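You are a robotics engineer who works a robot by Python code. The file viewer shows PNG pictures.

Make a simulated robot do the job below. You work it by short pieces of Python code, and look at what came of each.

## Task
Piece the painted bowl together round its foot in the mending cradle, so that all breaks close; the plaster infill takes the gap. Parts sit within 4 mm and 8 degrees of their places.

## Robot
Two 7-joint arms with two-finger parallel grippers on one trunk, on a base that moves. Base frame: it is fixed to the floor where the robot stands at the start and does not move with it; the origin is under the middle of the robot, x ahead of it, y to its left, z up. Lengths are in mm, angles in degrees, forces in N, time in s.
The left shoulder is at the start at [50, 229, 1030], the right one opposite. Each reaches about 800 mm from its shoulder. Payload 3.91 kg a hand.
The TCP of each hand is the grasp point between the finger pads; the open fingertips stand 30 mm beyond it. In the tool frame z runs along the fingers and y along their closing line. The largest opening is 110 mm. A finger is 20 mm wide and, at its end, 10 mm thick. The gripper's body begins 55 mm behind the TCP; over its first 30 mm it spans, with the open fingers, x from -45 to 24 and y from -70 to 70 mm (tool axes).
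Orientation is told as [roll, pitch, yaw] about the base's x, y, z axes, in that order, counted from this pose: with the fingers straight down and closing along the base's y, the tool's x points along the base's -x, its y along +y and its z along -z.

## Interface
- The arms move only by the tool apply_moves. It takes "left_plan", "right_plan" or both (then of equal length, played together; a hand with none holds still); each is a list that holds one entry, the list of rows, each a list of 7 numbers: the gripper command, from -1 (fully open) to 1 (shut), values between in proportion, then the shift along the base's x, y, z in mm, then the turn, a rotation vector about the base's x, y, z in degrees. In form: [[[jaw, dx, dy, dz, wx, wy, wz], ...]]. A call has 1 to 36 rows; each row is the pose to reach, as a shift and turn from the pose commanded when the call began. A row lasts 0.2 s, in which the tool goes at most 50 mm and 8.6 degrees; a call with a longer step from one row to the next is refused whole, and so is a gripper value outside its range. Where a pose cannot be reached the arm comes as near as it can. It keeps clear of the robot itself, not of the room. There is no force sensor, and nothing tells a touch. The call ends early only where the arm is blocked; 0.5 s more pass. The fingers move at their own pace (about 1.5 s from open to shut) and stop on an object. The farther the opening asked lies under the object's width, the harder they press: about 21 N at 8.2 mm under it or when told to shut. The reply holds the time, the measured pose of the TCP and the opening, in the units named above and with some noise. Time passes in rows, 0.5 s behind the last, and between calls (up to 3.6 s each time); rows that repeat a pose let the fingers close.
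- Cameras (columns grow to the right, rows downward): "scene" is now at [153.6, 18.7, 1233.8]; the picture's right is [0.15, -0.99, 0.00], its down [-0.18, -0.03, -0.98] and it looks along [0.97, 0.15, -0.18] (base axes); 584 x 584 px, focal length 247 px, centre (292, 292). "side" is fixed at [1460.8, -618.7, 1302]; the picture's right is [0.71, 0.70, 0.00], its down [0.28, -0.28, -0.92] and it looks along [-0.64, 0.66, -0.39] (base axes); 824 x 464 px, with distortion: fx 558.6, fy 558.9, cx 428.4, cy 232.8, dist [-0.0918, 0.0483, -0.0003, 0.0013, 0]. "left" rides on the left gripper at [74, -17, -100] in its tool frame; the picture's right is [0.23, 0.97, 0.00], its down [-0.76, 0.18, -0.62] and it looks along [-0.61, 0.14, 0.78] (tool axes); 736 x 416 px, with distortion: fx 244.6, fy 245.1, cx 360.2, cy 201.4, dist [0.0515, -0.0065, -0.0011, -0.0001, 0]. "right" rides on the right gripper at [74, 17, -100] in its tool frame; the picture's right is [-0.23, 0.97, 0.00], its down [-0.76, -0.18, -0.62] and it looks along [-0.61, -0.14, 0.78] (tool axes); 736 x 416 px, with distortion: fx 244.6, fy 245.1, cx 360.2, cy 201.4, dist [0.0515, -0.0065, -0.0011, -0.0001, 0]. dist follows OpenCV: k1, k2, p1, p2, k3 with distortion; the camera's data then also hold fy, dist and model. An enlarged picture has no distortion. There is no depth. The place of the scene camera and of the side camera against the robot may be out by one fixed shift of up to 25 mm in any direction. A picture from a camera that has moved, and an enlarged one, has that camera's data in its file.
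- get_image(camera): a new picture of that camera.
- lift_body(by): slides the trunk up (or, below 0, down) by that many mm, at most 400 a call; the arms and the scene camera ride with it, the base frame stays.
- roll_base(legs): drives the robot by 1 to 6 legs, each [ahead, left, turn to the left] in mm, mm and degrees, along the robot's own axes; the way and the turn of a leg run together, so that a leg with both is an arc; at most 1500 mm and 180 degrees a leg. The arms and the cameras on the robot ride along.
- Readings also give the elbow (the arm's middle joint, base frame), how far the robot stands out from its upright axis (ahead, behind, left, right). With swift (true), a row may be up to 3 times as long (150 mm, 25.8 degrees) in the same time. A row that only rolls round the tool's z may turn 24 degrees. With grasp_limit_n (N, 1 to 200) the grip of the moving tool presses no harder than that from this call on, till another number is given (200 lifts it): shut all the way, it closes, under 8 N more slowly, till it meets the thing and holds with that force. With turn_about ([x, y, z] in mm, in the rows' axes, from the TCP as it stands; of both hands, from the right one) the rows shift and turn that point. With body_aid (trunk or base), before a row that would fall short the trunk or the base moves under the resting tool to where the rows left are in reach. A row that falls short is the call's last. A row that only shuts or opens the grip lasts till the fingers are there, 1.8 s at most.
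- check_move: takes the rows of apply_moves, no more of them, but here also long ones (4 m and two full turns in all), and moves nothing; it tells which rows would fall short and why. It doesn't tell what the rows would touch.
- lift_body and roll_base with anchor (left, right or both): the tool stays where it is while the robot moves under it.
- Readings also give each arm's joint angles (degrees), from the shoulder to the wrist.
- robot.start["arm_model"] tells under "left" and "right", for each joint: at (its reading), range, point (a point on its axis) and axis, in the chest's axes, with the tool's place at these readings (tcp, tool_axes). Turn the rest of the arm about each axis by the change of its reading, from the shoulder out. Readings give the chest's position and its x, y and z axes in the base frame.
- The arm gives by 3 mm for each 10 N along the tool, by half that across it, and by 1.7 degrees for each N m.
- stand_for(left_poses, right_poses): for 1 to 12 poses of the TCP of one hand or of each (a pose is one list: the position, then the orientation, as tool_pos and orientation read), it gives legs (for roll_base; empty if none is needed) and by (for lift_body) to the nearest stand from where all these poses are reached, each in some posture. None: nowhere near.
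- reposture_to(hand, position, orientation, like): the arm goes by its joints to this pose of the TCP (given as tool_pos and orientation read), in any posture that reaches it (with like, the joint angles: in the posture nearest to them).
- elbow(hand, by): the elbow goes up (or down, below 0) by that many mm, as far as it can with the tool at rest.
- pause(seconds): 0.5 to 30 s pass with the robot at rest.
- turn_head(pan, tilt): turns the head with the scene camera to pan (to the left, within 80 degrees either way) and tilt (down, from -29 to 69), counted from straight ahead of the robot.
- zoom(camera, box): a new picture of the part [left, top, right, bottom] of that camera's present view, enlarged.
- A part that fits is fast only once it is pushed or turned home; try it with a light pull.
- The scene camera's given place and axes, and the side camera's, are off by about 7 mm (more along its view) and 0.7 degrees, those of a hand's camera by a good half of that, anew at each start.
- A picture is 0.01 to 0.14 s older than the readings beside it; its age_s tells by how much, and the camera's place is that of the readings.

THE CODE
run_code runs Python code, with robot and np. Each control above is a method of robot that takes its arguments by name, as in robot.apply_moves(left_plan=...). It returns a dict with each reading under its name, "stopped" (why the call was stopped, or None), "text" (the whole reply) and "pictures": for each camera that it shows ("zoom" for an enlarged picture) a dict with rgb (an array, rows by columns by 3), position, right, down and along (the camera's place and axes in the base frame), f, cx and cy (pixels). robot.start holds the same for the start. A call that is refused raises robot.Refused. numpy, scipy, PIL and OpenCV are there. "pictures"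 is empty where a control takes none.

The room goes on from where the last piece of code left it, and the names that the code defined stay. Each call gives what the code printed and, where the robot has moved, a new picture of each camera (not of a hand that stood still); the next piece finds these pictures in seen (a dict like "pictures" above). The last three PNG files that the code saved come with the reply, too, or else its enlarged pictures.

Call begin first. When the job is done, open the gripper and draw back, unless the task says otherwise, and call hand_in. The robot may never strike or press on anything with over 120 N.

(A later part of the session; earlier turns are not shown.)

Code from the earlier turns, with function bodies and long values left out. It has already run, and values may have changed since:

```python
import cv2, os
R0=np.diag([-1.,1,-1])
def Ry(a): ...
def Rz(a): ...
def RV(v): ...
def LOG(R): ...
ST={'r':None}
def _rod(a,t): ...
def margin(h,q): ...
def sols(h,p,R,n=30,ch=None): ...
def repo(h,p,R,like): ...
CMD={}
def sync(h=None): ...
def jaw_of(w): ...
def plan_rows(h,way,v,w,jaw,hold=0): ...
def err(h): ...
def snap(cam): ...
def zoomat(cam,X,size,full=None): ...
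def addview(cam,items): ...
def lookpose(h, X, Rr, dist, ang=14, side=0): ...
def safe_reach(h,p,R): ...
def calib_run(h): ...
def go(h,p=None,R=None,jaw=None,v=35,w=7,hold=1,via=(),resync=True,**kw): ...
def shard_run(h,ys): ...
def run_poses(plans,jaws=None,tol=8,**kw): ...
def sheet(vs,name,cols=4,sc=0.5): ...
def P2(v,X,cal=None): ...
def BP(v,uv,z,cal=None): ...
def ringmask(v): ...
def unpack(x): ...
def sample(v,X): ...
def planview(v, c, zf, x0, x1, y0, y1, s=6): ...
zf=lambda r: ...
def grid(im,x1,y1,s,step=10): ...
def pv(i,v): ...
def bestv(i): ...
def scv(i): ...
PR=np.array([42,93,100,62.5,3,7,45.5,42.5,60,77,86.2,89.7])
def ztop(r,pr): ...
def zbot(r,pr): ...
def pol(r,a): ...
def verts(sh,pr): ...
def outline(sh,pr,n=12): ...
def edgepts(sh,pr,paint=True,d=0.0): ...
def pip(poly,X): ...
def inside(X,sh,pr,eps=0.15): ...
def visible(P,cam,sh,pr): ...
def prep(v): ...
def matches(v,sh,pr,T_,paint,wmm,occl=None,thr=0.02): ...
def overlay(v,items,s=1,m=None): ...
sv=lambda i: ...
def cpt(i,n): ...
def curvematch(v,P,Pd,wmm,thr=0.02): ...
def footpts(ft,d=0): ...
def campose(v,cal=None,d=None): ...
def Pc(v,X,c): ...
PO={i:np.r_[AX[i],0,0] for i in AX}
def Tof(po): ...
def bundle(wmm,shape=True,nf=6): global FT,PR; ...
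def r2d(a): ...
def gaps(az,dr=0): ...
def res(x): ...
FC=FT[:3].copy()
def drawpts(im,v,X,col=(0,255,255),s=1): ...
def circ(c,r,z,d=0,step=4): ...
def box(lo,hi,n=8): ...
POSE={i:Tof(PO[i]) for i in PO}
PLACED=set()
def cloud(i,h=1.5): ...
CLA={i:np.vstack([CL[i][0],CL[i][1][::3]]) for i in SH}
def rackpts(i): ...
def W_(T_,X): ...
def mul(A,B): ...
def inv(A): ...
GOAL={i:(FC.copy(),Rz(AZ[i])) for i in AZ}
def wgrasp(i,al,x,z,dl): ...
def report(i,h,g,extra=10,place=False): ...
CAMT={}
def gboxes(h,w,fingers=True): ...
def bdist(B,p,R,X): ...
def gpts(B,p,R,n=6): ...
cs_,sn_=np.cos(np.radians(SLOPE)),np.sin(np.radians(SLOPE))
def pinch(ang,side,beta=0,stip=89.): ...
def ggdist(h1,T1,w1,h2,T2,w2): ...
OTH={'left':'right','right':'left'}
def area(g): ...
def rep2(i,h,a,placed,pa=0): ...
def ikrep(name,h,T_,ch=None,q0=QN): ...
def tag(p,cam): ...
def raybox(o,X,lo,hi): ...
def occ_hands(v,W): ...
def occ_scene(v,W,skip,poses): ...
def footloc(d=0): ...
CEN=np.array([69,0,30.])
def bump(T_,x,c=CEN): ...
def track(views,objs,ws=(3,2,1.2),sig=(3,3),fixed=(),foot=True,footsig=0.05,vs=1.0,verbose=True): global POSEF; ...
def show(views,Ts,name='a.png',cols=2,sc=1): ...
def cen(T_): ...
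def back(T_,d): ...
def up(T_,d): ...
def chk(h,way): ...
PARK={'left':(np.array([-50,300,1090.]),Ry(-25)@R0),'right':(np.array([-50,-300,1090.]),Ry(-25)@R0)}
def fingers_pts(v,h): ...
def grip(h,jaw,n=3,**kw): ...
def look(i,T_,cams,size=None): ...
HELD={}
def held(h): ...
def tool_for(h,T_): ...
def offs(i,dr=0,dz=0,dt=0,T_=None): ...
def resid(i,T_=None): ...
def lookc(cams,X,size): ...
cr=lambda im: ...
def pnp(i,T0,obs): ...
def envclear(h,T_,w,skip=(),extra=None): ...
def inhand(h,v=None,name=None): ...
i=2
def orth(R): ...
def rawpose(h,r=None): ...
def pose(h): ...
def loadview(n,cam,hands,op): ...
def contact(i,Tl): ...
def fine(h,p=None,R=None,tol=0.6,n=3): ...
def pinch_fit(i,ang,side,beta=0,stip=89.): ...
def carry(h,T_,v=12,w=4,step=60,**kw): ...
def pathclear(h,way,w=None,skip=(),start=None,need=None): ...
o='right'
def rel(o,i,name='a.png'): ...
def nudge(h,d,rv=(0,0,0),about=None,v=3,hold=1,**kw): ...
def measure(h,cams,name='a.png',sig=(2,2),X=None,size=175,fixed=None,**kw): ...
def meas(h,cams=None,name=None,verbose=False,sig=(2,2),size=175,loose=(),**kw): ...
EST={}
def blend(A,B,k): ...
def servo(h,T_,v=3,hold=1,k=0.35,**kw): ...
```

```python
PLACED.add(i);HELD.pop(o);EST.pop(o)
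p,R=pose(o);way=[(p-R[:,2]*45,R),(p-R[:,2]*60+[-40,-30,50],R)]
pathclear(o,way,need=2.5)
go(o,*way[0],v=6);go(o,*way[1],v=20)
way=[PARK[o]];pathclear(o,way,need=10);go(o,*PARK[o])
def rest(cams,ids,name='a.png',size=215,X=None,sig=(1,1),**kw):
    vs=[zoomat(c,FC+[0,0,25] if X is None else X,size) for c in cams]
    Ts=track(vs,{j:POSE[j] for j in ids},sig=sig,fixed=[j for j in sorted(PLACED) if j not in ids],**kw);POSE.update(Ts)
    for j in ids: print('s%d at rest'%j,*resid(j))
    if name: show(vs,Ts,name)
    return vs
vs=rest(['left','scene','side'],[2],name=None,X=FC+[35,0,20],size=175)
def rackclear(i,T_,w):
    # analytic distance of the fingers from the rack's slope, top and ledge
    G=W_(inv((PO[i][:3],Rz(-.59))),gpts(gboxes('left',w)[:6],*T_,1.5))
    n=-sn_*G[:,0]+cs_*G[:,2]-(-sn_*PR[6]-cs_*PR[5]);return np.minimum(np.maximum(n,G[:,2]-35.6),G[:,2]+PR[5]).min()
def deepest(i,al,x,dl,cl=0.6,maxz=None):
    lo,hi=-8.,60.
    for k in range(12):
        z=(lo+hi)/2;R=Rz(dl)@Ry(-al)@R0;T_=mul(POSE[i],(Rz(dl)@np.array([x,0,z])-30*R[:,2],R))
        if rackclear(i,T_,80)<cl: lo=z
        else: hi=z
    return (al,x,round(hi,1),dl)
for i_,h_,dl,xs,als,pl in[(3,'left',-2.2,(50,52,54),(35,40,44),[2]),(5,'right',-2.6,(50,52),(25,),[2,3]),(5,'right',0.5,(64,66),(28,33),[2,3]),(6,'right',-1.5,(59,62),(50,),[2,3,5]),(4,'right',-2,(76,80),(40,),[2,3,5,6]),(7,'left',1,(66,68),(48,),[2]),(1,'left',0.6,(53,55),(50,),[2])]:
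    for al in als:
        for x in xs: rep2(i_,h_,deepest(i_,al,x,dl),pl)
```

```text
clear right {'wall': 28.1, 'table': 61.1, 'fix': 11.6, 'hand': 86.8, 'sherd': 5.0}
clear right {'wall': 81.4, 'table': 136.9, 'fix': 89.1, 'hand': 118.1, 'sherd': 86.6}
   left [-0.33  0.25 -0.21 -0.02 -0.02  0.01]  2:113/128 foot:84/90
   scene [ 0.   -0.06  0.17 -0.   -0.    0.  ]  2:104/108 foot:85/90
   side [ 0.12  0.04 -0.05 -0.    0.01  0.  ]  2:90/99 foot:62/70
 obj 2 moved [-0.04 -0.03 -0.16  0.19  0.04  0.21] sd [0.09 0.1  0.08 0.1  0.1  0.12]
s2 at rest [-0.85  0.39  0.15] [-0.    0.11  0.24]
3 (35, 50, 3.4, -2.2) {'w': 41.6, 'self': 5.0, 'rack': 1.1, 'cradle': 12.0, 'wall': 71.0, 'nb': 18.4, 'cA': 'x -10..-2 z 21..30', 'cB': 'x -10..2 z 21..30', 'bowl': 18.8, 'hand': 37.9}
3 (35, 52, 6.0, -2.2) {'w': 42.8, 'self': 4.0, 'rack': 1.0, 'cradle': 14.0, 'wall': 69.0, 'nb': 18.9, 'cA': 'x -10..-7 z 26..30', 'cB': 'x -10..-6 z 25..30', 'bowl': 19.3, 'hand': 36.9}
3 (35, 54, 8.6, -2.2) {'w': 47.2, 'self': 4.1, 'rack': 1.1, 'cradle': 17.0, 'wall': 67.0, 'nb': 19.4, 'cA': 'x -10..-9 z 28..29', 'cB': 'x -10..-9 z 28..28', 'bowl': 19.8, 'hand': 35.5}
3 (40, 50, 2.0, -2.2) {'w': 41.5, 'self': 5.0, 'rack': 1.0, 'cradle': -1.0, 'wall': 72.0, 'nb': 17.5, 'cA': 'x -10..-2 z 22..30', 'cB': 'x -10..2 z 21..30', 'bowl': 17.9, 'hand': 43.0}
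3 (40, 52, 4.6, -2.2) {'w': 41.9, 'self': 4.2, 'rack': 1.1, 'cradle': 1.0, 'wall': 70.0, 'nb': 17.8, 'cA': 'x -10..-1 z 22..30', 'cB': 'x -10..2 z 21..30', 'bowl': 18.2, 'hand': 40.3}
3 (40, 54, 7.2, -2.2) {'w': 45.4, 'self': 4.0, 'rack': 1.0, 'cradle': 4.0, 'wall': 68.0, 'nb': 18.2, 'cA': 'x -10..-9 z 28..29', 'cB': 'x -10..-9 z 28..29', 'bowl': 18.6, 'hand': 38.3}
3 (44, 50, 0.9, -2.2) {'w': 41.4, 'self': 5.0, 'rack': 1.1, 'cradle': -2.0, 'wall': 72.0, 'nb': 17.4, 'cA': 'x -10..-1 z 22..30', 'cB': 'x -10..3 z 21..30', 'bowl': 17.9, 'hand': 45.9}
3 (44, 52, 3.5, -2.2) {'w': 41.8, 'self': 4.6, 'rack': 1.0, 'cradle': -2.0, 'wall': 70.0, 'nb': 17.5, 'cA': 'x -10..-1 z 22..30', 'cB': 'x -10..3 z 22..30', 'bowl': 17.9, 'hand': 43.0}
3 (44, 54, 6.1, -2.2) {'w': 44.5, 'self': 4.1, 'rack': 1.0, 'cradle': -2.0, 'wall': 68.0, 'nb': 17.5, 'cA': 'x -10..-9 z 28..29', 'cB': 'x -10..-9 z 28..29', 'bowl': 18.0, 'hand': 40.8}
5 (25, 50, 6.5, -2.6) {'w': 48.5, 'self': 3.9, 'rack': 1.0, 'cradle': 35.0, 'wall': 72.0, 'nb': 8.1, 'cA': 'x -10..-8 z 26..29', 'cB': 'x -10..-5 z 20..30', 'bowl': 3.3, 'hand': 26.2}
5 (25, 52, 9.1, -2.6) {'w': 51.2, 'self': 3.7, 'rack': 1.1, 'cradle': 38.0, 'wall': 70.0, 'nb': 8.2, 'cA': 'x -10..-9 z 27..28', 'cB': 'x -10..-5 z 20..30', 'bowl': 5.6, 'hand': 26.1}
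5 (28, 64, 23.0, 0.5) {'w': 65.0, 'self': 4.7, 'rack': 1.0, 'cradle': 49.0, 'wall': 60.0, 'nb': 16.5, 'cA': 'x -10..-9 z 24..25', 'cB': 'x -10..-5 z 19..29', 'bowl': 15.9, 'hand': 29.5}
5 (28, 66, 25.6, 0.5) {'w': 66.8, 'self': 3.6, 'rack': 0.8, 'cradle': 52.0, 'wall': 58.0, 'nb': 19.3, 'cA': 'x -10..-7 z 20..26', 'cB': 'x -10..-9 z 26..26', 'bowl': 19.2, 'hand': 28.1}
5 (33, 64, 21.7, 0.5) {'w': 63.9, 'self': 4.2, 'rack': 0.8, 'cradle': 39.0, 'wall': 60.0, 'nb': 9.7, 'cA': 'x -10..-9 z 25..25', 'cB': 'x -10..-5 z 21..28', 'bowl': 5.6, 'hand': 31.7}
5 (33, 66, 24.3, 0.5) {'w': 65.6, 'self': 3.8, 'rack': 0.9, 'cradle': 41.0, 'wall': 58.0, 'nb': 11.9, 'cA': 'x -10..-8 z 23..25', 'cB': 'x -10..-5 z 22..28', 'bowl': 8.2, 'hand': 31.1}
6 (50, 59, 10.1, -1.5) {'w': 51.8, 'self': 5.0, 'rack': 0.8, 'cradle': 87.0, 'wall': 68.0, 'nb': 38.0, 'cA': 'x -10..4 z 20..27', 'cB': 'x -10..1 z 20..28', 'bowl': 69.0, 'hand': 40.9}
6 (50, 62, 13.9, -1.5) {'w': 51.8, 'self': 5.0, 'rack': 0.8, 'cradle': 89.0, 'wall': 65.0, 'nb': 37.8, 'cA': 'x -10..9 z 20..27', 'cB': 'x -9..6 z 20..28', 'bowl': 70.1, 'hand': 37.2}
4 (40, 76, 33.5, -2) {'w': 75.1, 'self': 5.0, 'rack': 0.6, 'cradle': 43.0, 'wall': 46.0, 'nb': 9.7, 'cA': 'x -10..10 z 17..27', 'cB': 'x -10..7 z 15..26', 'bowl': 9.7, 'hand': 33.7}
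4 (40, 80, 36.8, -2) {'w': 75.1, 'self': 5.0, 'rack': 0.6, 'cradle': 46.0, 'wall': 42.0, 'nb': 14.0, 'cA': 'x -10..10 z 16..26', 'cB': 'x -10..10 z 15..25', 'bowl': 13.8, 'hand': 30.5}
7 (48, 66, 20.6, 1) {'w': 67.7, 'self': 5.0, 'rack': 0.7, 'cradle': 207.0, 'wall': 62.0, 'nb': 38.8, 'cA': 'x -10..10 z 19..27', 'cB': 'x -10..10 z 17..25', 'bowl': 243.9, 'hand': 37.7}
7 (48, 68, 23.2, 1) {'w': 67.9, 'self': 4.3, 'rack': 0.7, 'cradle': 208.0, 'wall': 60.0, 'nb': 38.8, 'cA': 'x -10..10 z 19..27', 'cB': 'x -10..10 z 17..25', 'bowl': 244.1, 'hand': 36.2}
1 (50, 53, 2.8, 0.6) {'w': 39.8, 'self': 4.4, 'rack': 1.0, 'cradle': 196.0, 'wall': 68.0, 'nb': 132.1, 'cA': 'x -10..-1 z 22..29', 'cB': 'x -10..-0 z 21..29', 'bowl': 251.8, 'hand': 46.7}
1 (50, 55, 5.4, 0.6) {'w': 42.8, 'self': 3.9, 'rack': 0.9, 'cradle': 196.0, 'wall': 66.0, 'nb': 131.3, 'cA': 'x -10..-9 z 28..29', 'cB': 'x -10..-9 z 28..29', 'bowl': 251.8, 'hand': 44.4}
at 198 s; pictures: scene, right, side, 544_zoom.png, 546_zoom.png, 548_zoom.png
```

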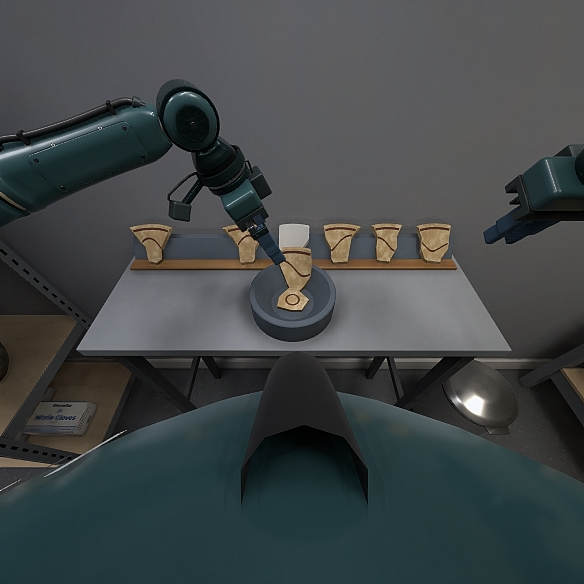

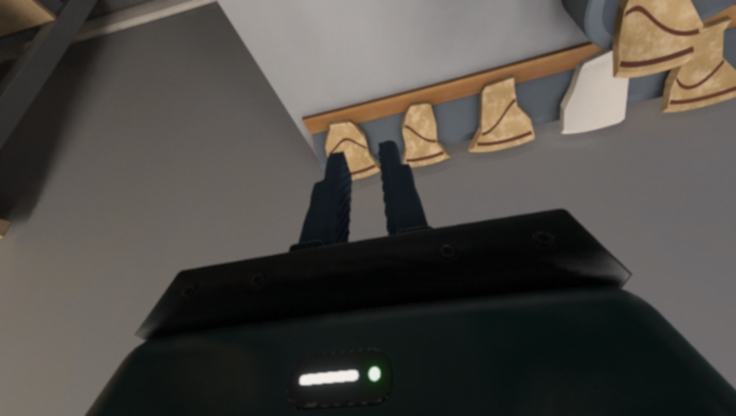

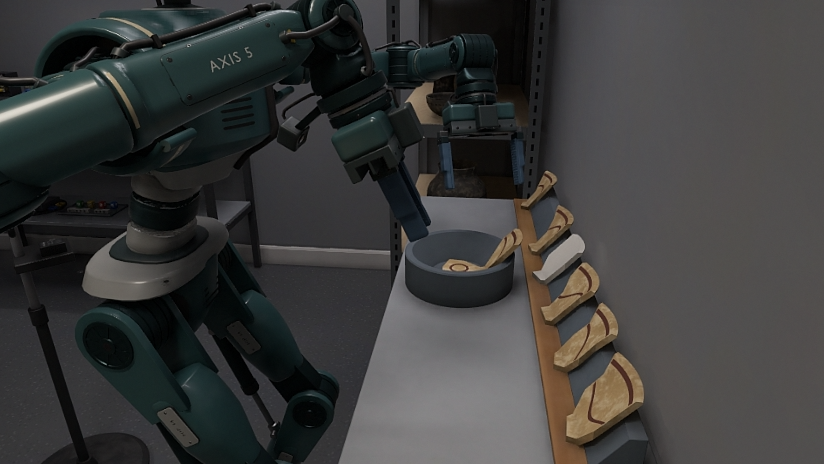

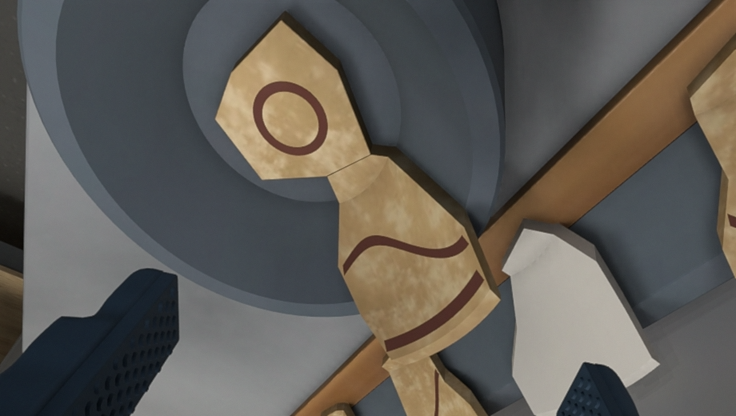

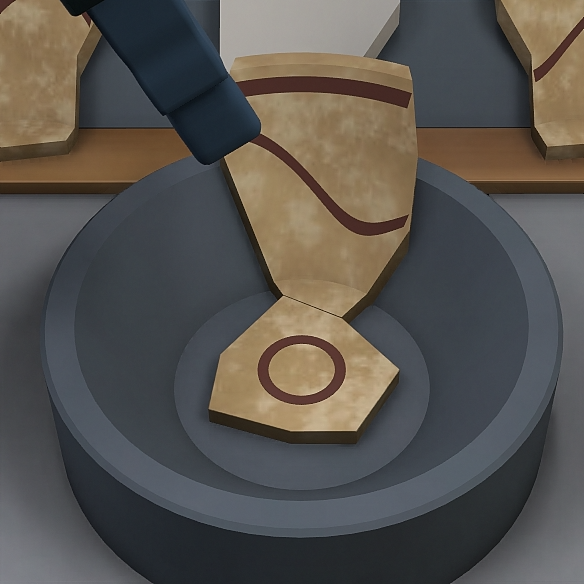

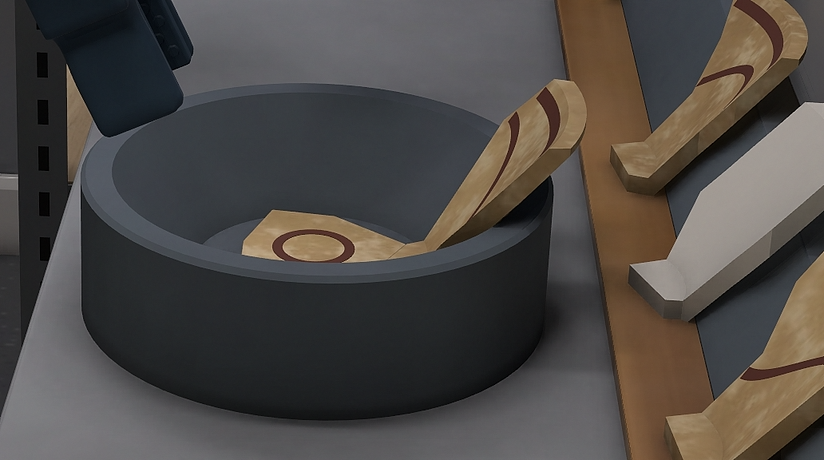

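```python
def relpose(h,i,name=None):
    v=zoomat(h,cen(POSE[i]),140);T_=track([v],{i:POSE[i]},sig=(2,1.5),foot=False,vs=0.01,verbose=False)[i]
    if name: show([v],{i:T_},name,1)
    return mul(inv(v['hands'][h]),T_)
def pick(i,h,a,extra=12,d0=60):
    g=wgrasp(i,*a);Tg=mul(POSE[i],g['T']);w=g['w']+extra
    pathclear(h,[back(Tg,d0)],w=max(w,ST['r'][h+'_opening']),need=5);pathclear(h,[Tg],w=w,start=back(Tg,d0),need=0)
    go(h,*back(Tg,d0),jaw=jaw_of(w),v=30);go(h,*back(Tg,20),v=10)
    E=None
    for d,k in((20,1.),(4,.6),(0,.4),(0,.4)):
        Tl=relpose(h,i);act=mul(POSE[i],inv(Tl))           # true tool pose, judged by the sherd
        if d==0 and E is not None and last==0 and np.linalg.norm(act[0]-Tg[0])<0.8: break
        E=act if E is None else(E[0]+k*(act[0]-E[0]),RV(k*LOG(act[1]@E[1].T))@E[1])
        tgt=back(Tg,4 if d==20 else 0);last=4 if d==20 else 0
        p,R=mul(mul(tgt,inv(E)),CMD[h]);go(h,p,orth(R),v=4,w=1.5,resync=False);E=tgt
    Tl=relpose(h,i);print('before closing:',contact(i,Tl),'tool err',(mul(POSE[i],inv(Tl))[0]-Tg[0])@Tg[1]);HELD[h]=(i,Tl)
    grip(h,1,n=5,grasp_limit_n=6);w1=grip(h,1,n=4,grasp_limit_n=200);print('opening',w1,'model',g['w'])
    HELD[h]=(i,inhand(h));print(contact(i,HELD[h][1]))
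def lifttest(h):
    i=HELD[h][0]
    nudge(h,[-2,0,2.5],v=1.5);inhand(h);p,R=CMD[h]
    for d in([0,6,0],[-3,0,4],[-6,0,8]):
        d=np.array(d,float);run_poses({h:[(p+d,R),(p,R),(p+d,R),(p,R),(p,R)]});Tl=inhand(h)
        if np.linalg.norm(cen(Tl)-cen(HELD[h][1]))>2: print('SLIP');break
    HELD[h]=(i,inhand(h,name='a.png'));POSE[i]=held(h);print(contact(i,HELD[h][1]))
i=3;h='left'
pick(i,h,deepest(i,35,50.3,-2.2,0.3))
lifttest(h)
```

```text
clear left {'wall': 103.2, 'table': 62.9, 'fix': 18.9, 'hand': 270.0, 'sherd': 10.2}
clear left {'wall': 70.7, 'table': 13.7, 'fix': 1.0, 'hand': 316.0, 'sherd': 6.0}
before closing: y 20.6 -21.1 x -10.0..-5.2 z 22.7..29.6 | x -10.0..-4.0 z 21.0..29.7 tool err [-0.73  0.24  0.21]
opening 40.5 model 41.6205369855975
in hand: shift [ 0.3  -0.31  0.12] turn [0.43 0.84 0.49] open 40.5 t 207.7
y 20.3 -21.4 x -10.0..-3.9 z 22.0..29.8 | x -10.0..-4.2 z 22.7..29.0
in hand: shift [-0.12 -0.01  0.59] turn [0.39 0.18 0.18] open 40.5 t 208.7
in hand: shift [-0.12  0.05  0.55] turn [0.52 0.07 0.15] open 40.5 t 209.9
in hand: shift [-0.16  0.02  0.92] turn [0.73 0.51 0.23] open 40.5 t 211.1
in hand: shift [-0.16  0.09  0.76] turn [0.55 0.32 0.09] open 40.5 t 212.3
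in hand: shift [-0.15  0.08  0.67] turn [0.64 0.14 0.13] open 40.5 t 212.3
y 20.4 -21.4 x -10.0..-4.7 z 21.4..29.8 | x -9.8..-4.3 z 23.7..29.4
at 212 s; pictures: scene, left, side, a.png
```

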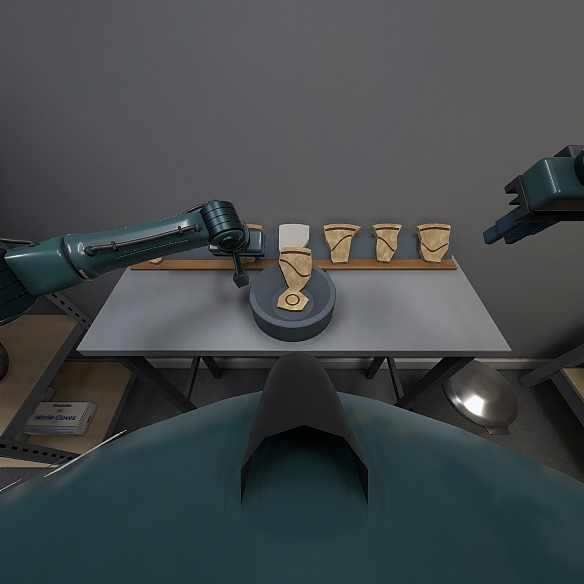

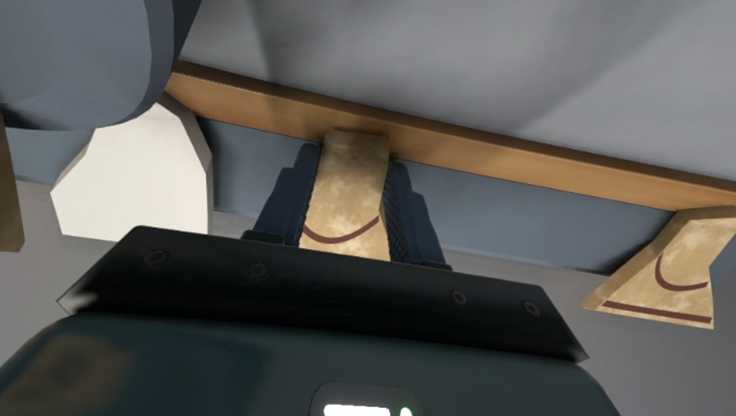

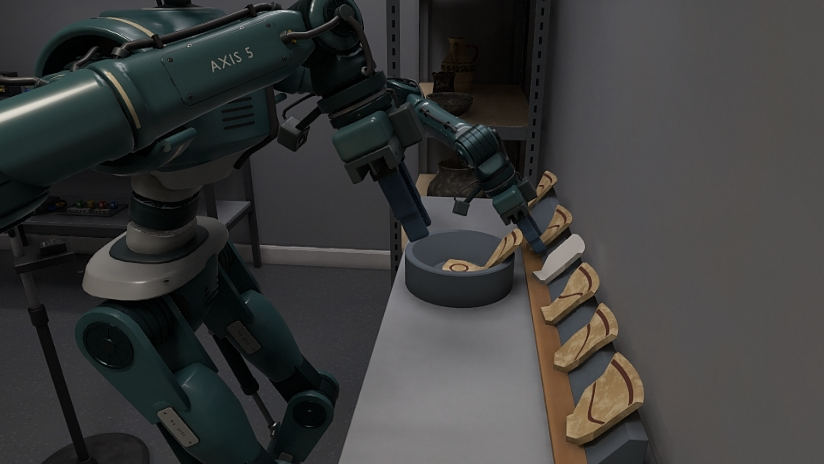

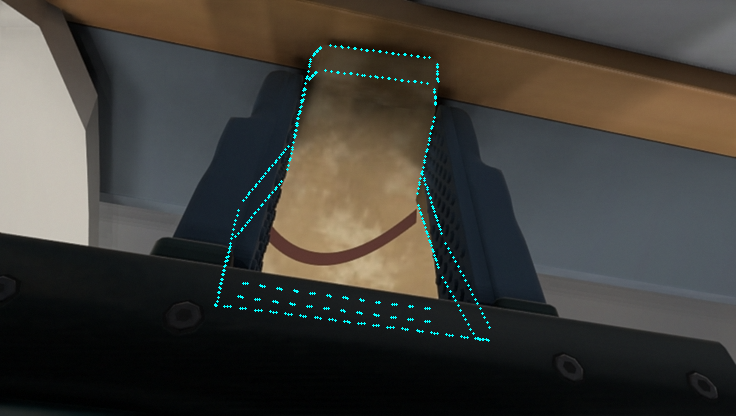

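```python
def ext(h,cams=('scene','side'),name=None,sig=(2,2)):
    i=HELD[h][0];T_=held(h);POSE[i]=T_;vs=look(i,T_,[h]+list(cams))
    Ts=track(vs,{i:T_},sig=sig,foot=False,verbose=False);POSE[i]=Ts[i]
    t,Rc=campose(vs[0]);Tl=mul(inv(mul((t,orth(Rc)),inv(CAMT[h]))),Ts[i])
    print('in hand (all cameras): shift',cen(Tl)-cen(HELD[h][1]),'turn',LOG(Tl[1]@HELD[h][1][1].T),'open',ST['r'][h+'_opening']);HELD[h]=(i,Tl)
    if name: show(vs,Ts,name)
ext(h);print(cen(POSE[i])-cen(Tof(PO[3])),LOG(POSE[i][1]))
ref=snap(h)['rgb']
slot=(PO[2][:3].copy(),np.eye(3))
Tt=(slot[0]+[-2,0,3],np.eye(3));pathclear(h,[tool_for(h,Tt)])
carry(h,tool_for(h,Tt),v=12);ext(h,name='a.png');print(cen(POSE[i])-cen(slot),LOG(POSE[i][1]))
now=snap(h)['rgb'];cr=lambda im:cv2.resize(im[110:280,260:440],None,fx=4,fy=4,interpolation=cv2.INTER_CUBIC)
sheet([cr(ref),cr(now)],'b.png',2,1)
```

```text
in hand (all cameras): shift [ 0.08 -0.08 -0.45] turn [-0.51 -0.17 -0.06] open 40.5
[-3.18 -2.37  2.13] [-0.26  0.84 -0.81]
clear left {'wall': 71.3, 'table': 16.3, 'fix': 4.2, 'hand': 331.8, 'sherd': 28.4, 'load-fix': 2.4, 'load-table': 10.7, 'load-sherd': 6.7, 'load-hand': 447.0}
in hand (all cameras): shift [ 0.29 -0.13 -0.64] turn [-0.01 -0.    0.05] open 40.5
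[-1.09  1.12  3.15] [-0.26 -0.15 -0.48]
at 215 s; pictures: scene, left, side, a.png, b.png
```

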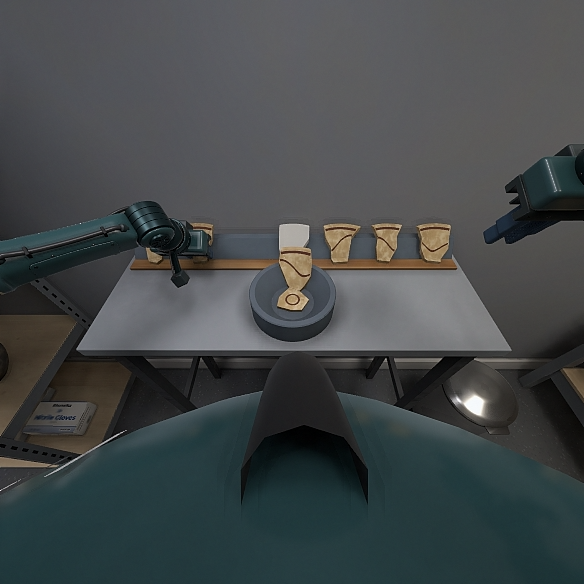

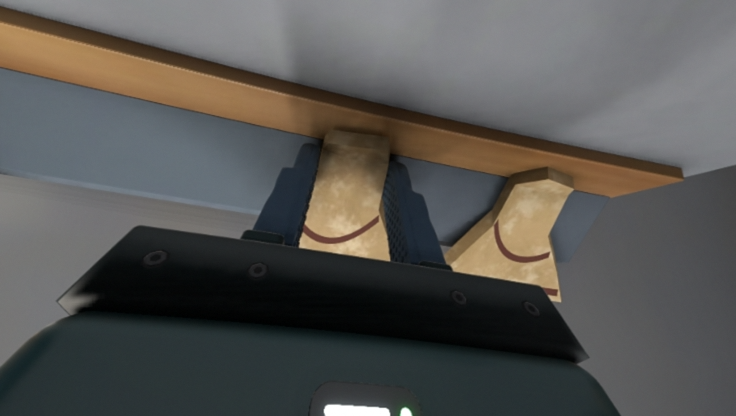

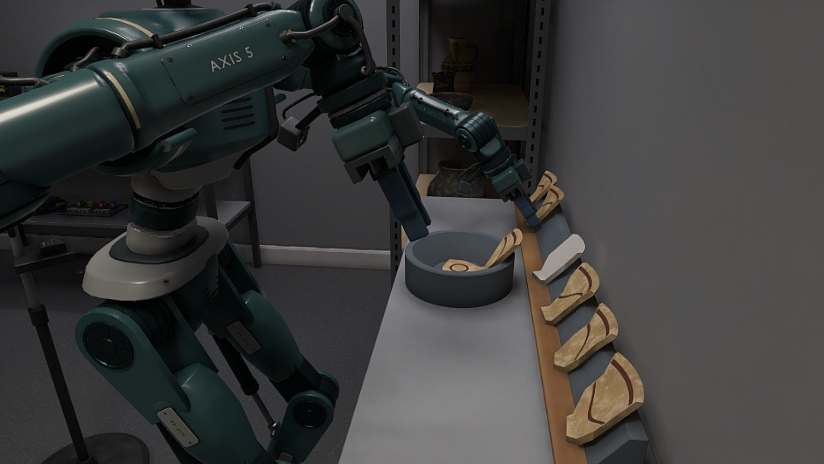

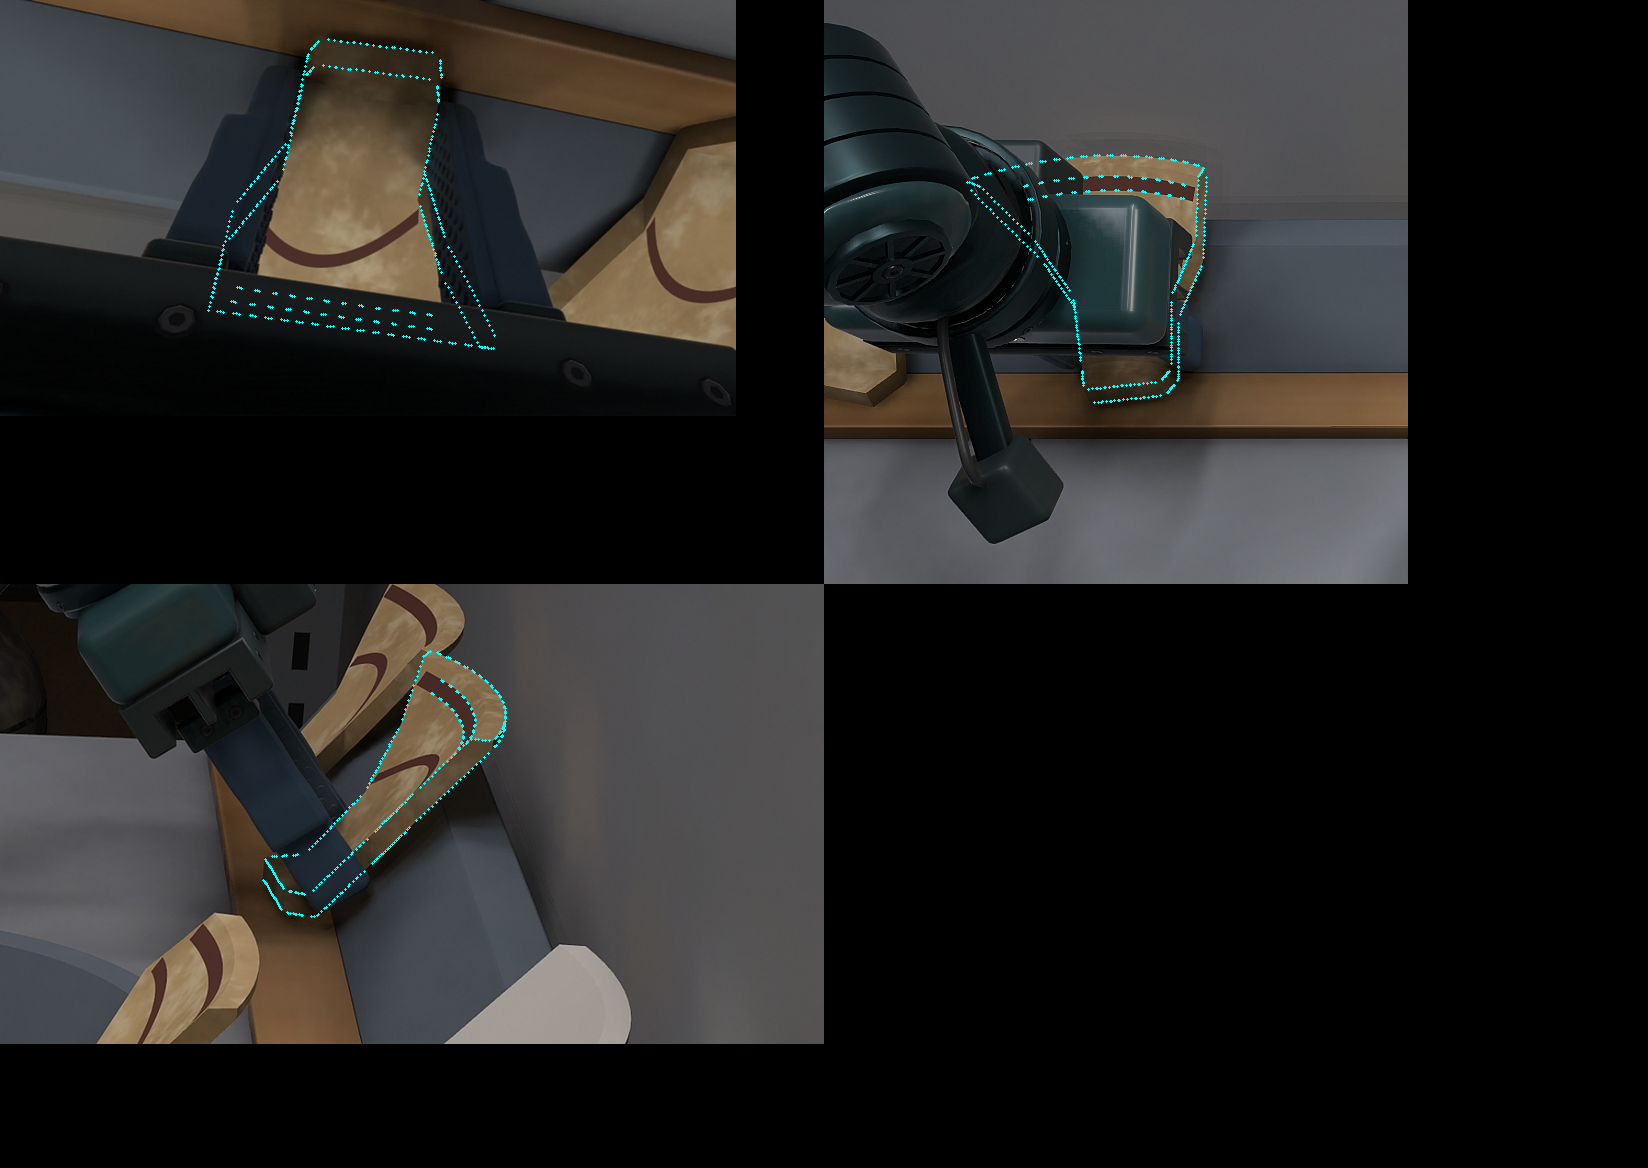

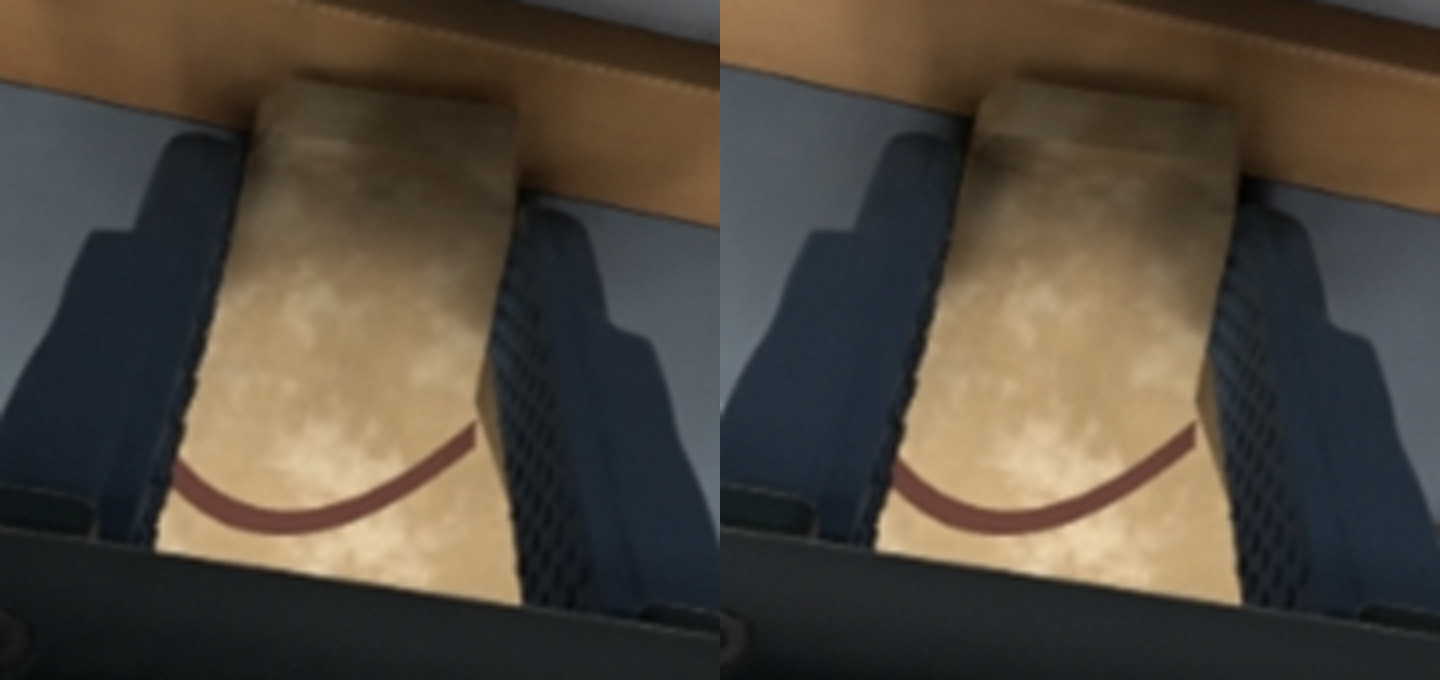

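```python
def shift_to(h,T_,v=2):
    i=HELD[h][0];p,R=mul(mul(T_,inv(POSE[i])),CMD[h]);go(h,p,orth(R),v=v,w=1.5,resync=False)
Ts_=(slot[0]+[-0.6,-12,0.1],Rz(-0.59))
shift_to(h,(Ts_[0]+[-0.5,0,2],Ts_[1]),v=4);ext(h);print(cen(POSE[i])-cen(Ts_))
shift_to(h,Ts_);ext(h);print(cen(POSE[i])-cen(Ts_))
grip(h,jaw_of(54),n=4);HELD.pop(h)
p,R=pose(h);go(h,p-R[:,2]*25,R,v=6);go(h,p-R[:,2]*80,R,v=20)
vs=look(i,POSE[i],[h,'scene','side']);Ts=track(vs,{3:POSE[3],1:POSE[1]},foot=False);POSE.update(Ts);print(cen(POSE[3])-cen(Ts_),LOG(POSE[3][1]))
go(h,*PARK[h])
for al in(33,36):
    for x in(47,49,50.5): rep2(5,'right',deepest(5,al,x,-2.6,0.3),[2])
```

```text
in hand (all cameras): shift [-0.23  0.08  0.39] turn [-0.03  0.01 -0.01] open 40.5
[-0.38  0.9   1.57]
in hand (all cameras): shift [ 0.07 -0.   -0.09] turn [-0.03 -0.   -0.01] open 40.5
[-0.47 -0.56  1.57]
   left [-0.21 -0.4  -0.11  0.05 -0.06 -0.05]  3:105/109 1:46/47
   scene [-0.14 -0.12 -0.07  0.01 -0.01 -0.  ]  3:82/83 1:11/20
   side [ 0.05 -0.1   0.01  0.01  0.   -0.  ]  3:130/135 1:100/104
 obj 3 moved [-0.01  0.17 -2.21 -0.2   2.02 -0.71] sd [0.34 0.43 0.37 0.08 0.1  0.1 ]
 obj 1 moved [ 0.07  0.06  0.44  0.09 -0.1  -0.  ] sd [0.38 0.5  0.4  0.15 0.13 0.14]
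[-0.48 -0.39 -0.65] [ 0.1   1.89 -1.09]
5 (33, 47, 0.0, -2.6) {'w': 46.7, 'self': 4.9, 'rack': 0.9, 'cradle': 17.0, 'wall': 76.0, 'nb': 5.8, 'cA': 'x -10..-4 z 21..30', 'cB': 'x -10..-4 z 21..30', 'bowl': 5.3, 'hand': 36.2}
5 (33, 49, 2.6, -2.6) {'w': 47.4, 'self': 4.9, 'rack': 0.7, 'cradle': 19.0, 'wall': 74.0, 'nb': 6.2, 'cA': 'x -10..-4 z 22..30', 'cB': 'x -10..-4 z 22..30', 'bowl': 5.6, 'hand': 35.5}
5 (33, 50.5, 4.6, -2.6) {'w': 48.0, 'self': 4.0, 'rack': 0.8, 'cradle': 21.0, 'wall': 72.0, 'nb': 6.5, 'cA': 'x -10..-5 z 22..30', 'cB': 'x -10..-5 z 22..30', 'bowl': 5.9, 'hand': 35.2}
5 (36, 47, -0.8, -2.6) {'w': 46.7, 'self': 5.0, 'rack': 0.7, 'cradle': 9.0, 'wall': 76.0, 'nb': 5.2, 'cA': 'x -10..-4 z 22..29', 'cB': 'x -10..-4 z 22..29', 'bowl': 4.7, 'hand': 40.4}
5 (36, 49, 1.8, -2.6) {'w': 47.3, 'self': 4.9, 'rack': 0.9, 'cradle': 11.0, 'wall': 74.0, 'nb': 5.6, 'cA': 'x -10..-4 z 22..30', 'cB': 'x -10..-4 z 22..30', 'bowl': 5.1, 'hand': 39.4}
5 (36, 50.5, 3.8, -2.6) {'w': 47.8, 'self': 4.3, 'rack': 0.8, 'cradle': 13.0, 'wall': 73.0, 'nb': 5.9, 'cA': 'x -10..-4 z 22..29', 'cB': 'x -10..-4 z 22..29', 'bowl': 5.3, 'hand': 38.9}
at 222 s; pictures: scene, left, side, 650_zoom.png, 652_zoom.png, 654_zoom.png
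```

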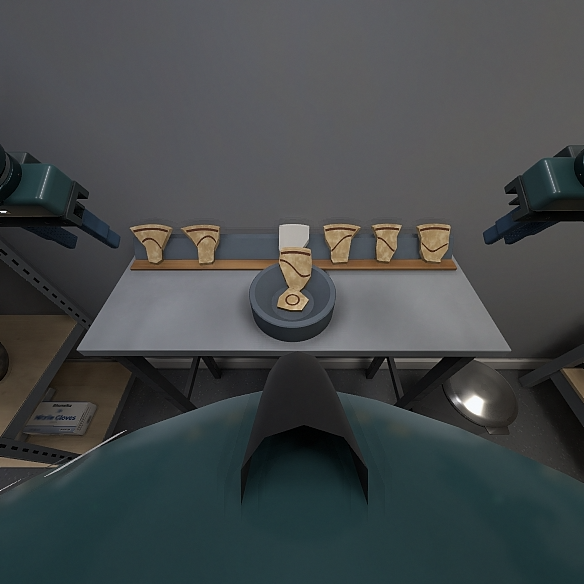

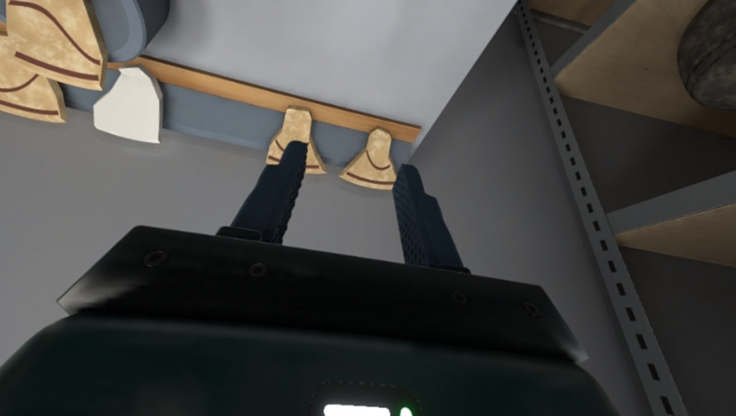

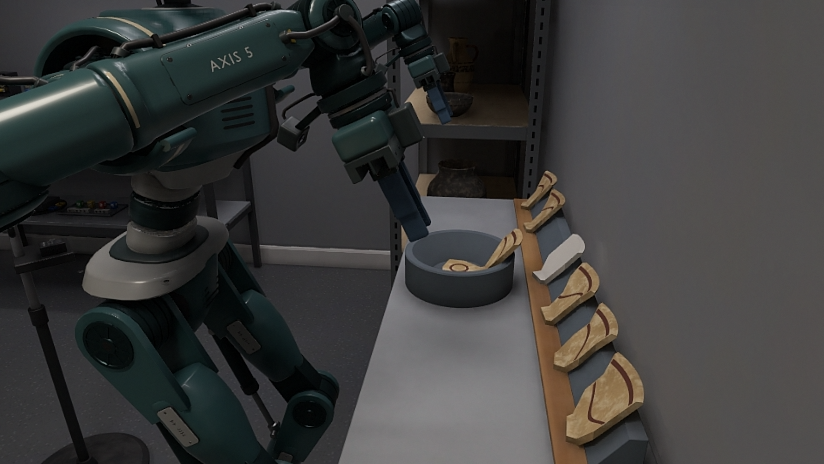

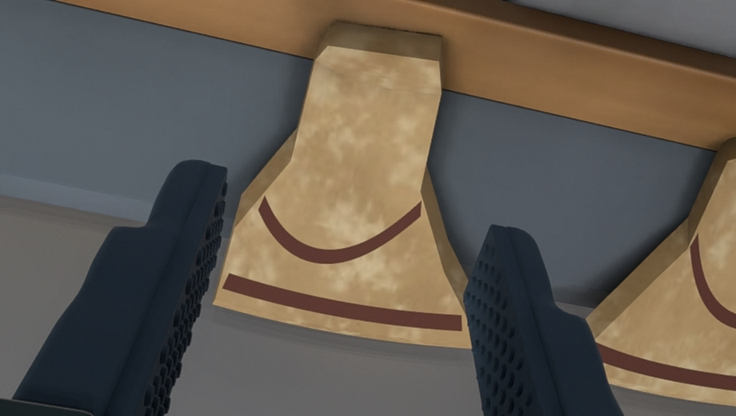

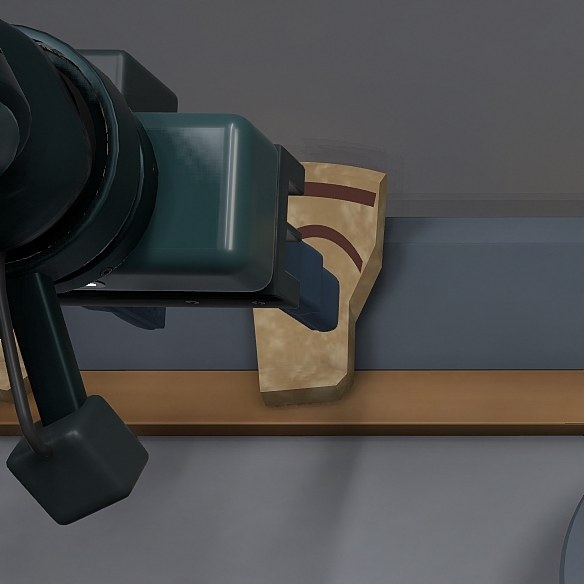

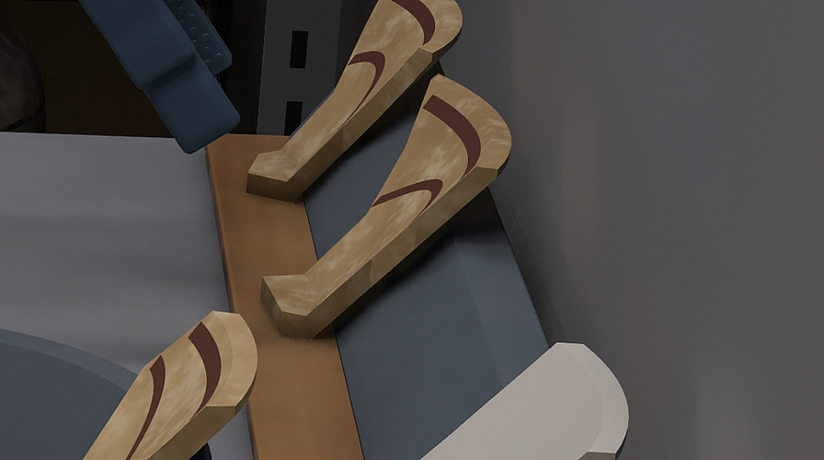

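```python
def slipcheck(h,ref):
    """image shift of the held sherd in the hand's own picture, in pixels"""
    i=HELD[h][0];v=snap(h);X=W_(held(h),np.array([[x,y,ztop(np.hypot(x,y),PR)] for x in(46,52,58,64,70) for y in(-12,0,12)]))
    uv=P2(v,X);m=np.zeros(v['rgb'].shape[:2],np.uint8);cv2.fillConvexPoly(m,cv2.convexHull(uv.astype(np.int32)),255)
    a=cv2.cvtColor(ref,cv2.COLOR_RGB2GRAY).astype(np.float32);b=cv2.cvtColor(v['rgb'],cv2.COLOR_RGB2GRAY).astype(np.float32)
    hp=lambda z:cv2.GaussianBlur(z,(0,0),1)-cv2.GaussianBlur(z,(0,0),5)
    try: cc,Wm=cv2.findTransformECC(hp(a),hp(b),np.eye(2,3,dtype=np.float32),cv2.MOTION_TRANSLATION,(3,50,1e-4),m,1);return Wm[:,2].round(2),round(cc,2)
    except Exception as e: return None
def lifttest(h,sy=1):
    i=HELD[h][0];ref=snap(h)['rgb']
    nudge(h,[-1.5,sy*1.0,3],v=1.5);print('lifted',slipcheck(h,ref),ST['r'][h+'_opening']);p,R=CMD[h]
    for d in([0,6*sy,0],[-2,0,4],[-4,2*sy,9]):
        d=np.array(d,float);run_poses({h:[(p+d,R),(p,R),(p+d,R),(p,R),(p,R)]});s_=slipcheck(h,ref);print('shaken',s_,ST['r'][h+'_opening'])
        if i!=4 and(s_ is None or np.abs(s_[0]).max()>2.5): print('SLIP?');break
    ext(h,name='a.png');print(contact(i,HELD[h][1]),'lowest',W_(POSE[i],CLA[i])[:,2].min().round(1));return ref
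i=5;h='right';o='left'
pick(i,h,deepest(i,34,49.5,-2.6,0.3))
ref=lifttest(h,-1)
```

```text
clear right {'wall': 107.0, 'table': 63.3, 'fix': 37.3, 'hand': 295.3, 'sherd': 30.8}
clear right {'wall': 73.5, 'table': 13.5, 'fix': 1.1, 'hand': 296.4, 'sherd': 5.8}
before closing: y 24.4 -23.2 x -9.8..-6.9 z 24.9..29.3 | x -9.7..-6.8 z 24.9..29.3 tool err [-0.48 -0.65 -0.64]
opening 46.8 model 47.622752190763904
in hand: shift [ 0.62 -0.05 -0.29] turn [ 0.02  1.76 -1.79] open 46.8 t 232.5
y 23.9 -23.9 x -9.8..-8.0 z 24.3..27.5 | x -9.8..-5.8 z 24.0..28.5
lifted (array([ 0.02, -0.03], dtype=float32), 1.0) 46.8
shaken (array([ 0.03, -0.03], dtype=float32), 1.0) 46.8
shaken (array([ 0.01, -0.  ], dtype=float32), 1.0) 46.8
shaken (array([-0.,  0.], dtype=float32), 1.0) 46.8
in hand (all cameras): shift [ 0.26  0.12 -0.79] turn [ 0.03 -0.06  0.06] open 46.8
y 24.1 -23.8 x -10.0..-7.8 z 22.7..26.8 | x -9.8..-5.5 z 23.2..27.7 lowest 859.2
at 237 s; pictures: scene, right, side, a.png
```

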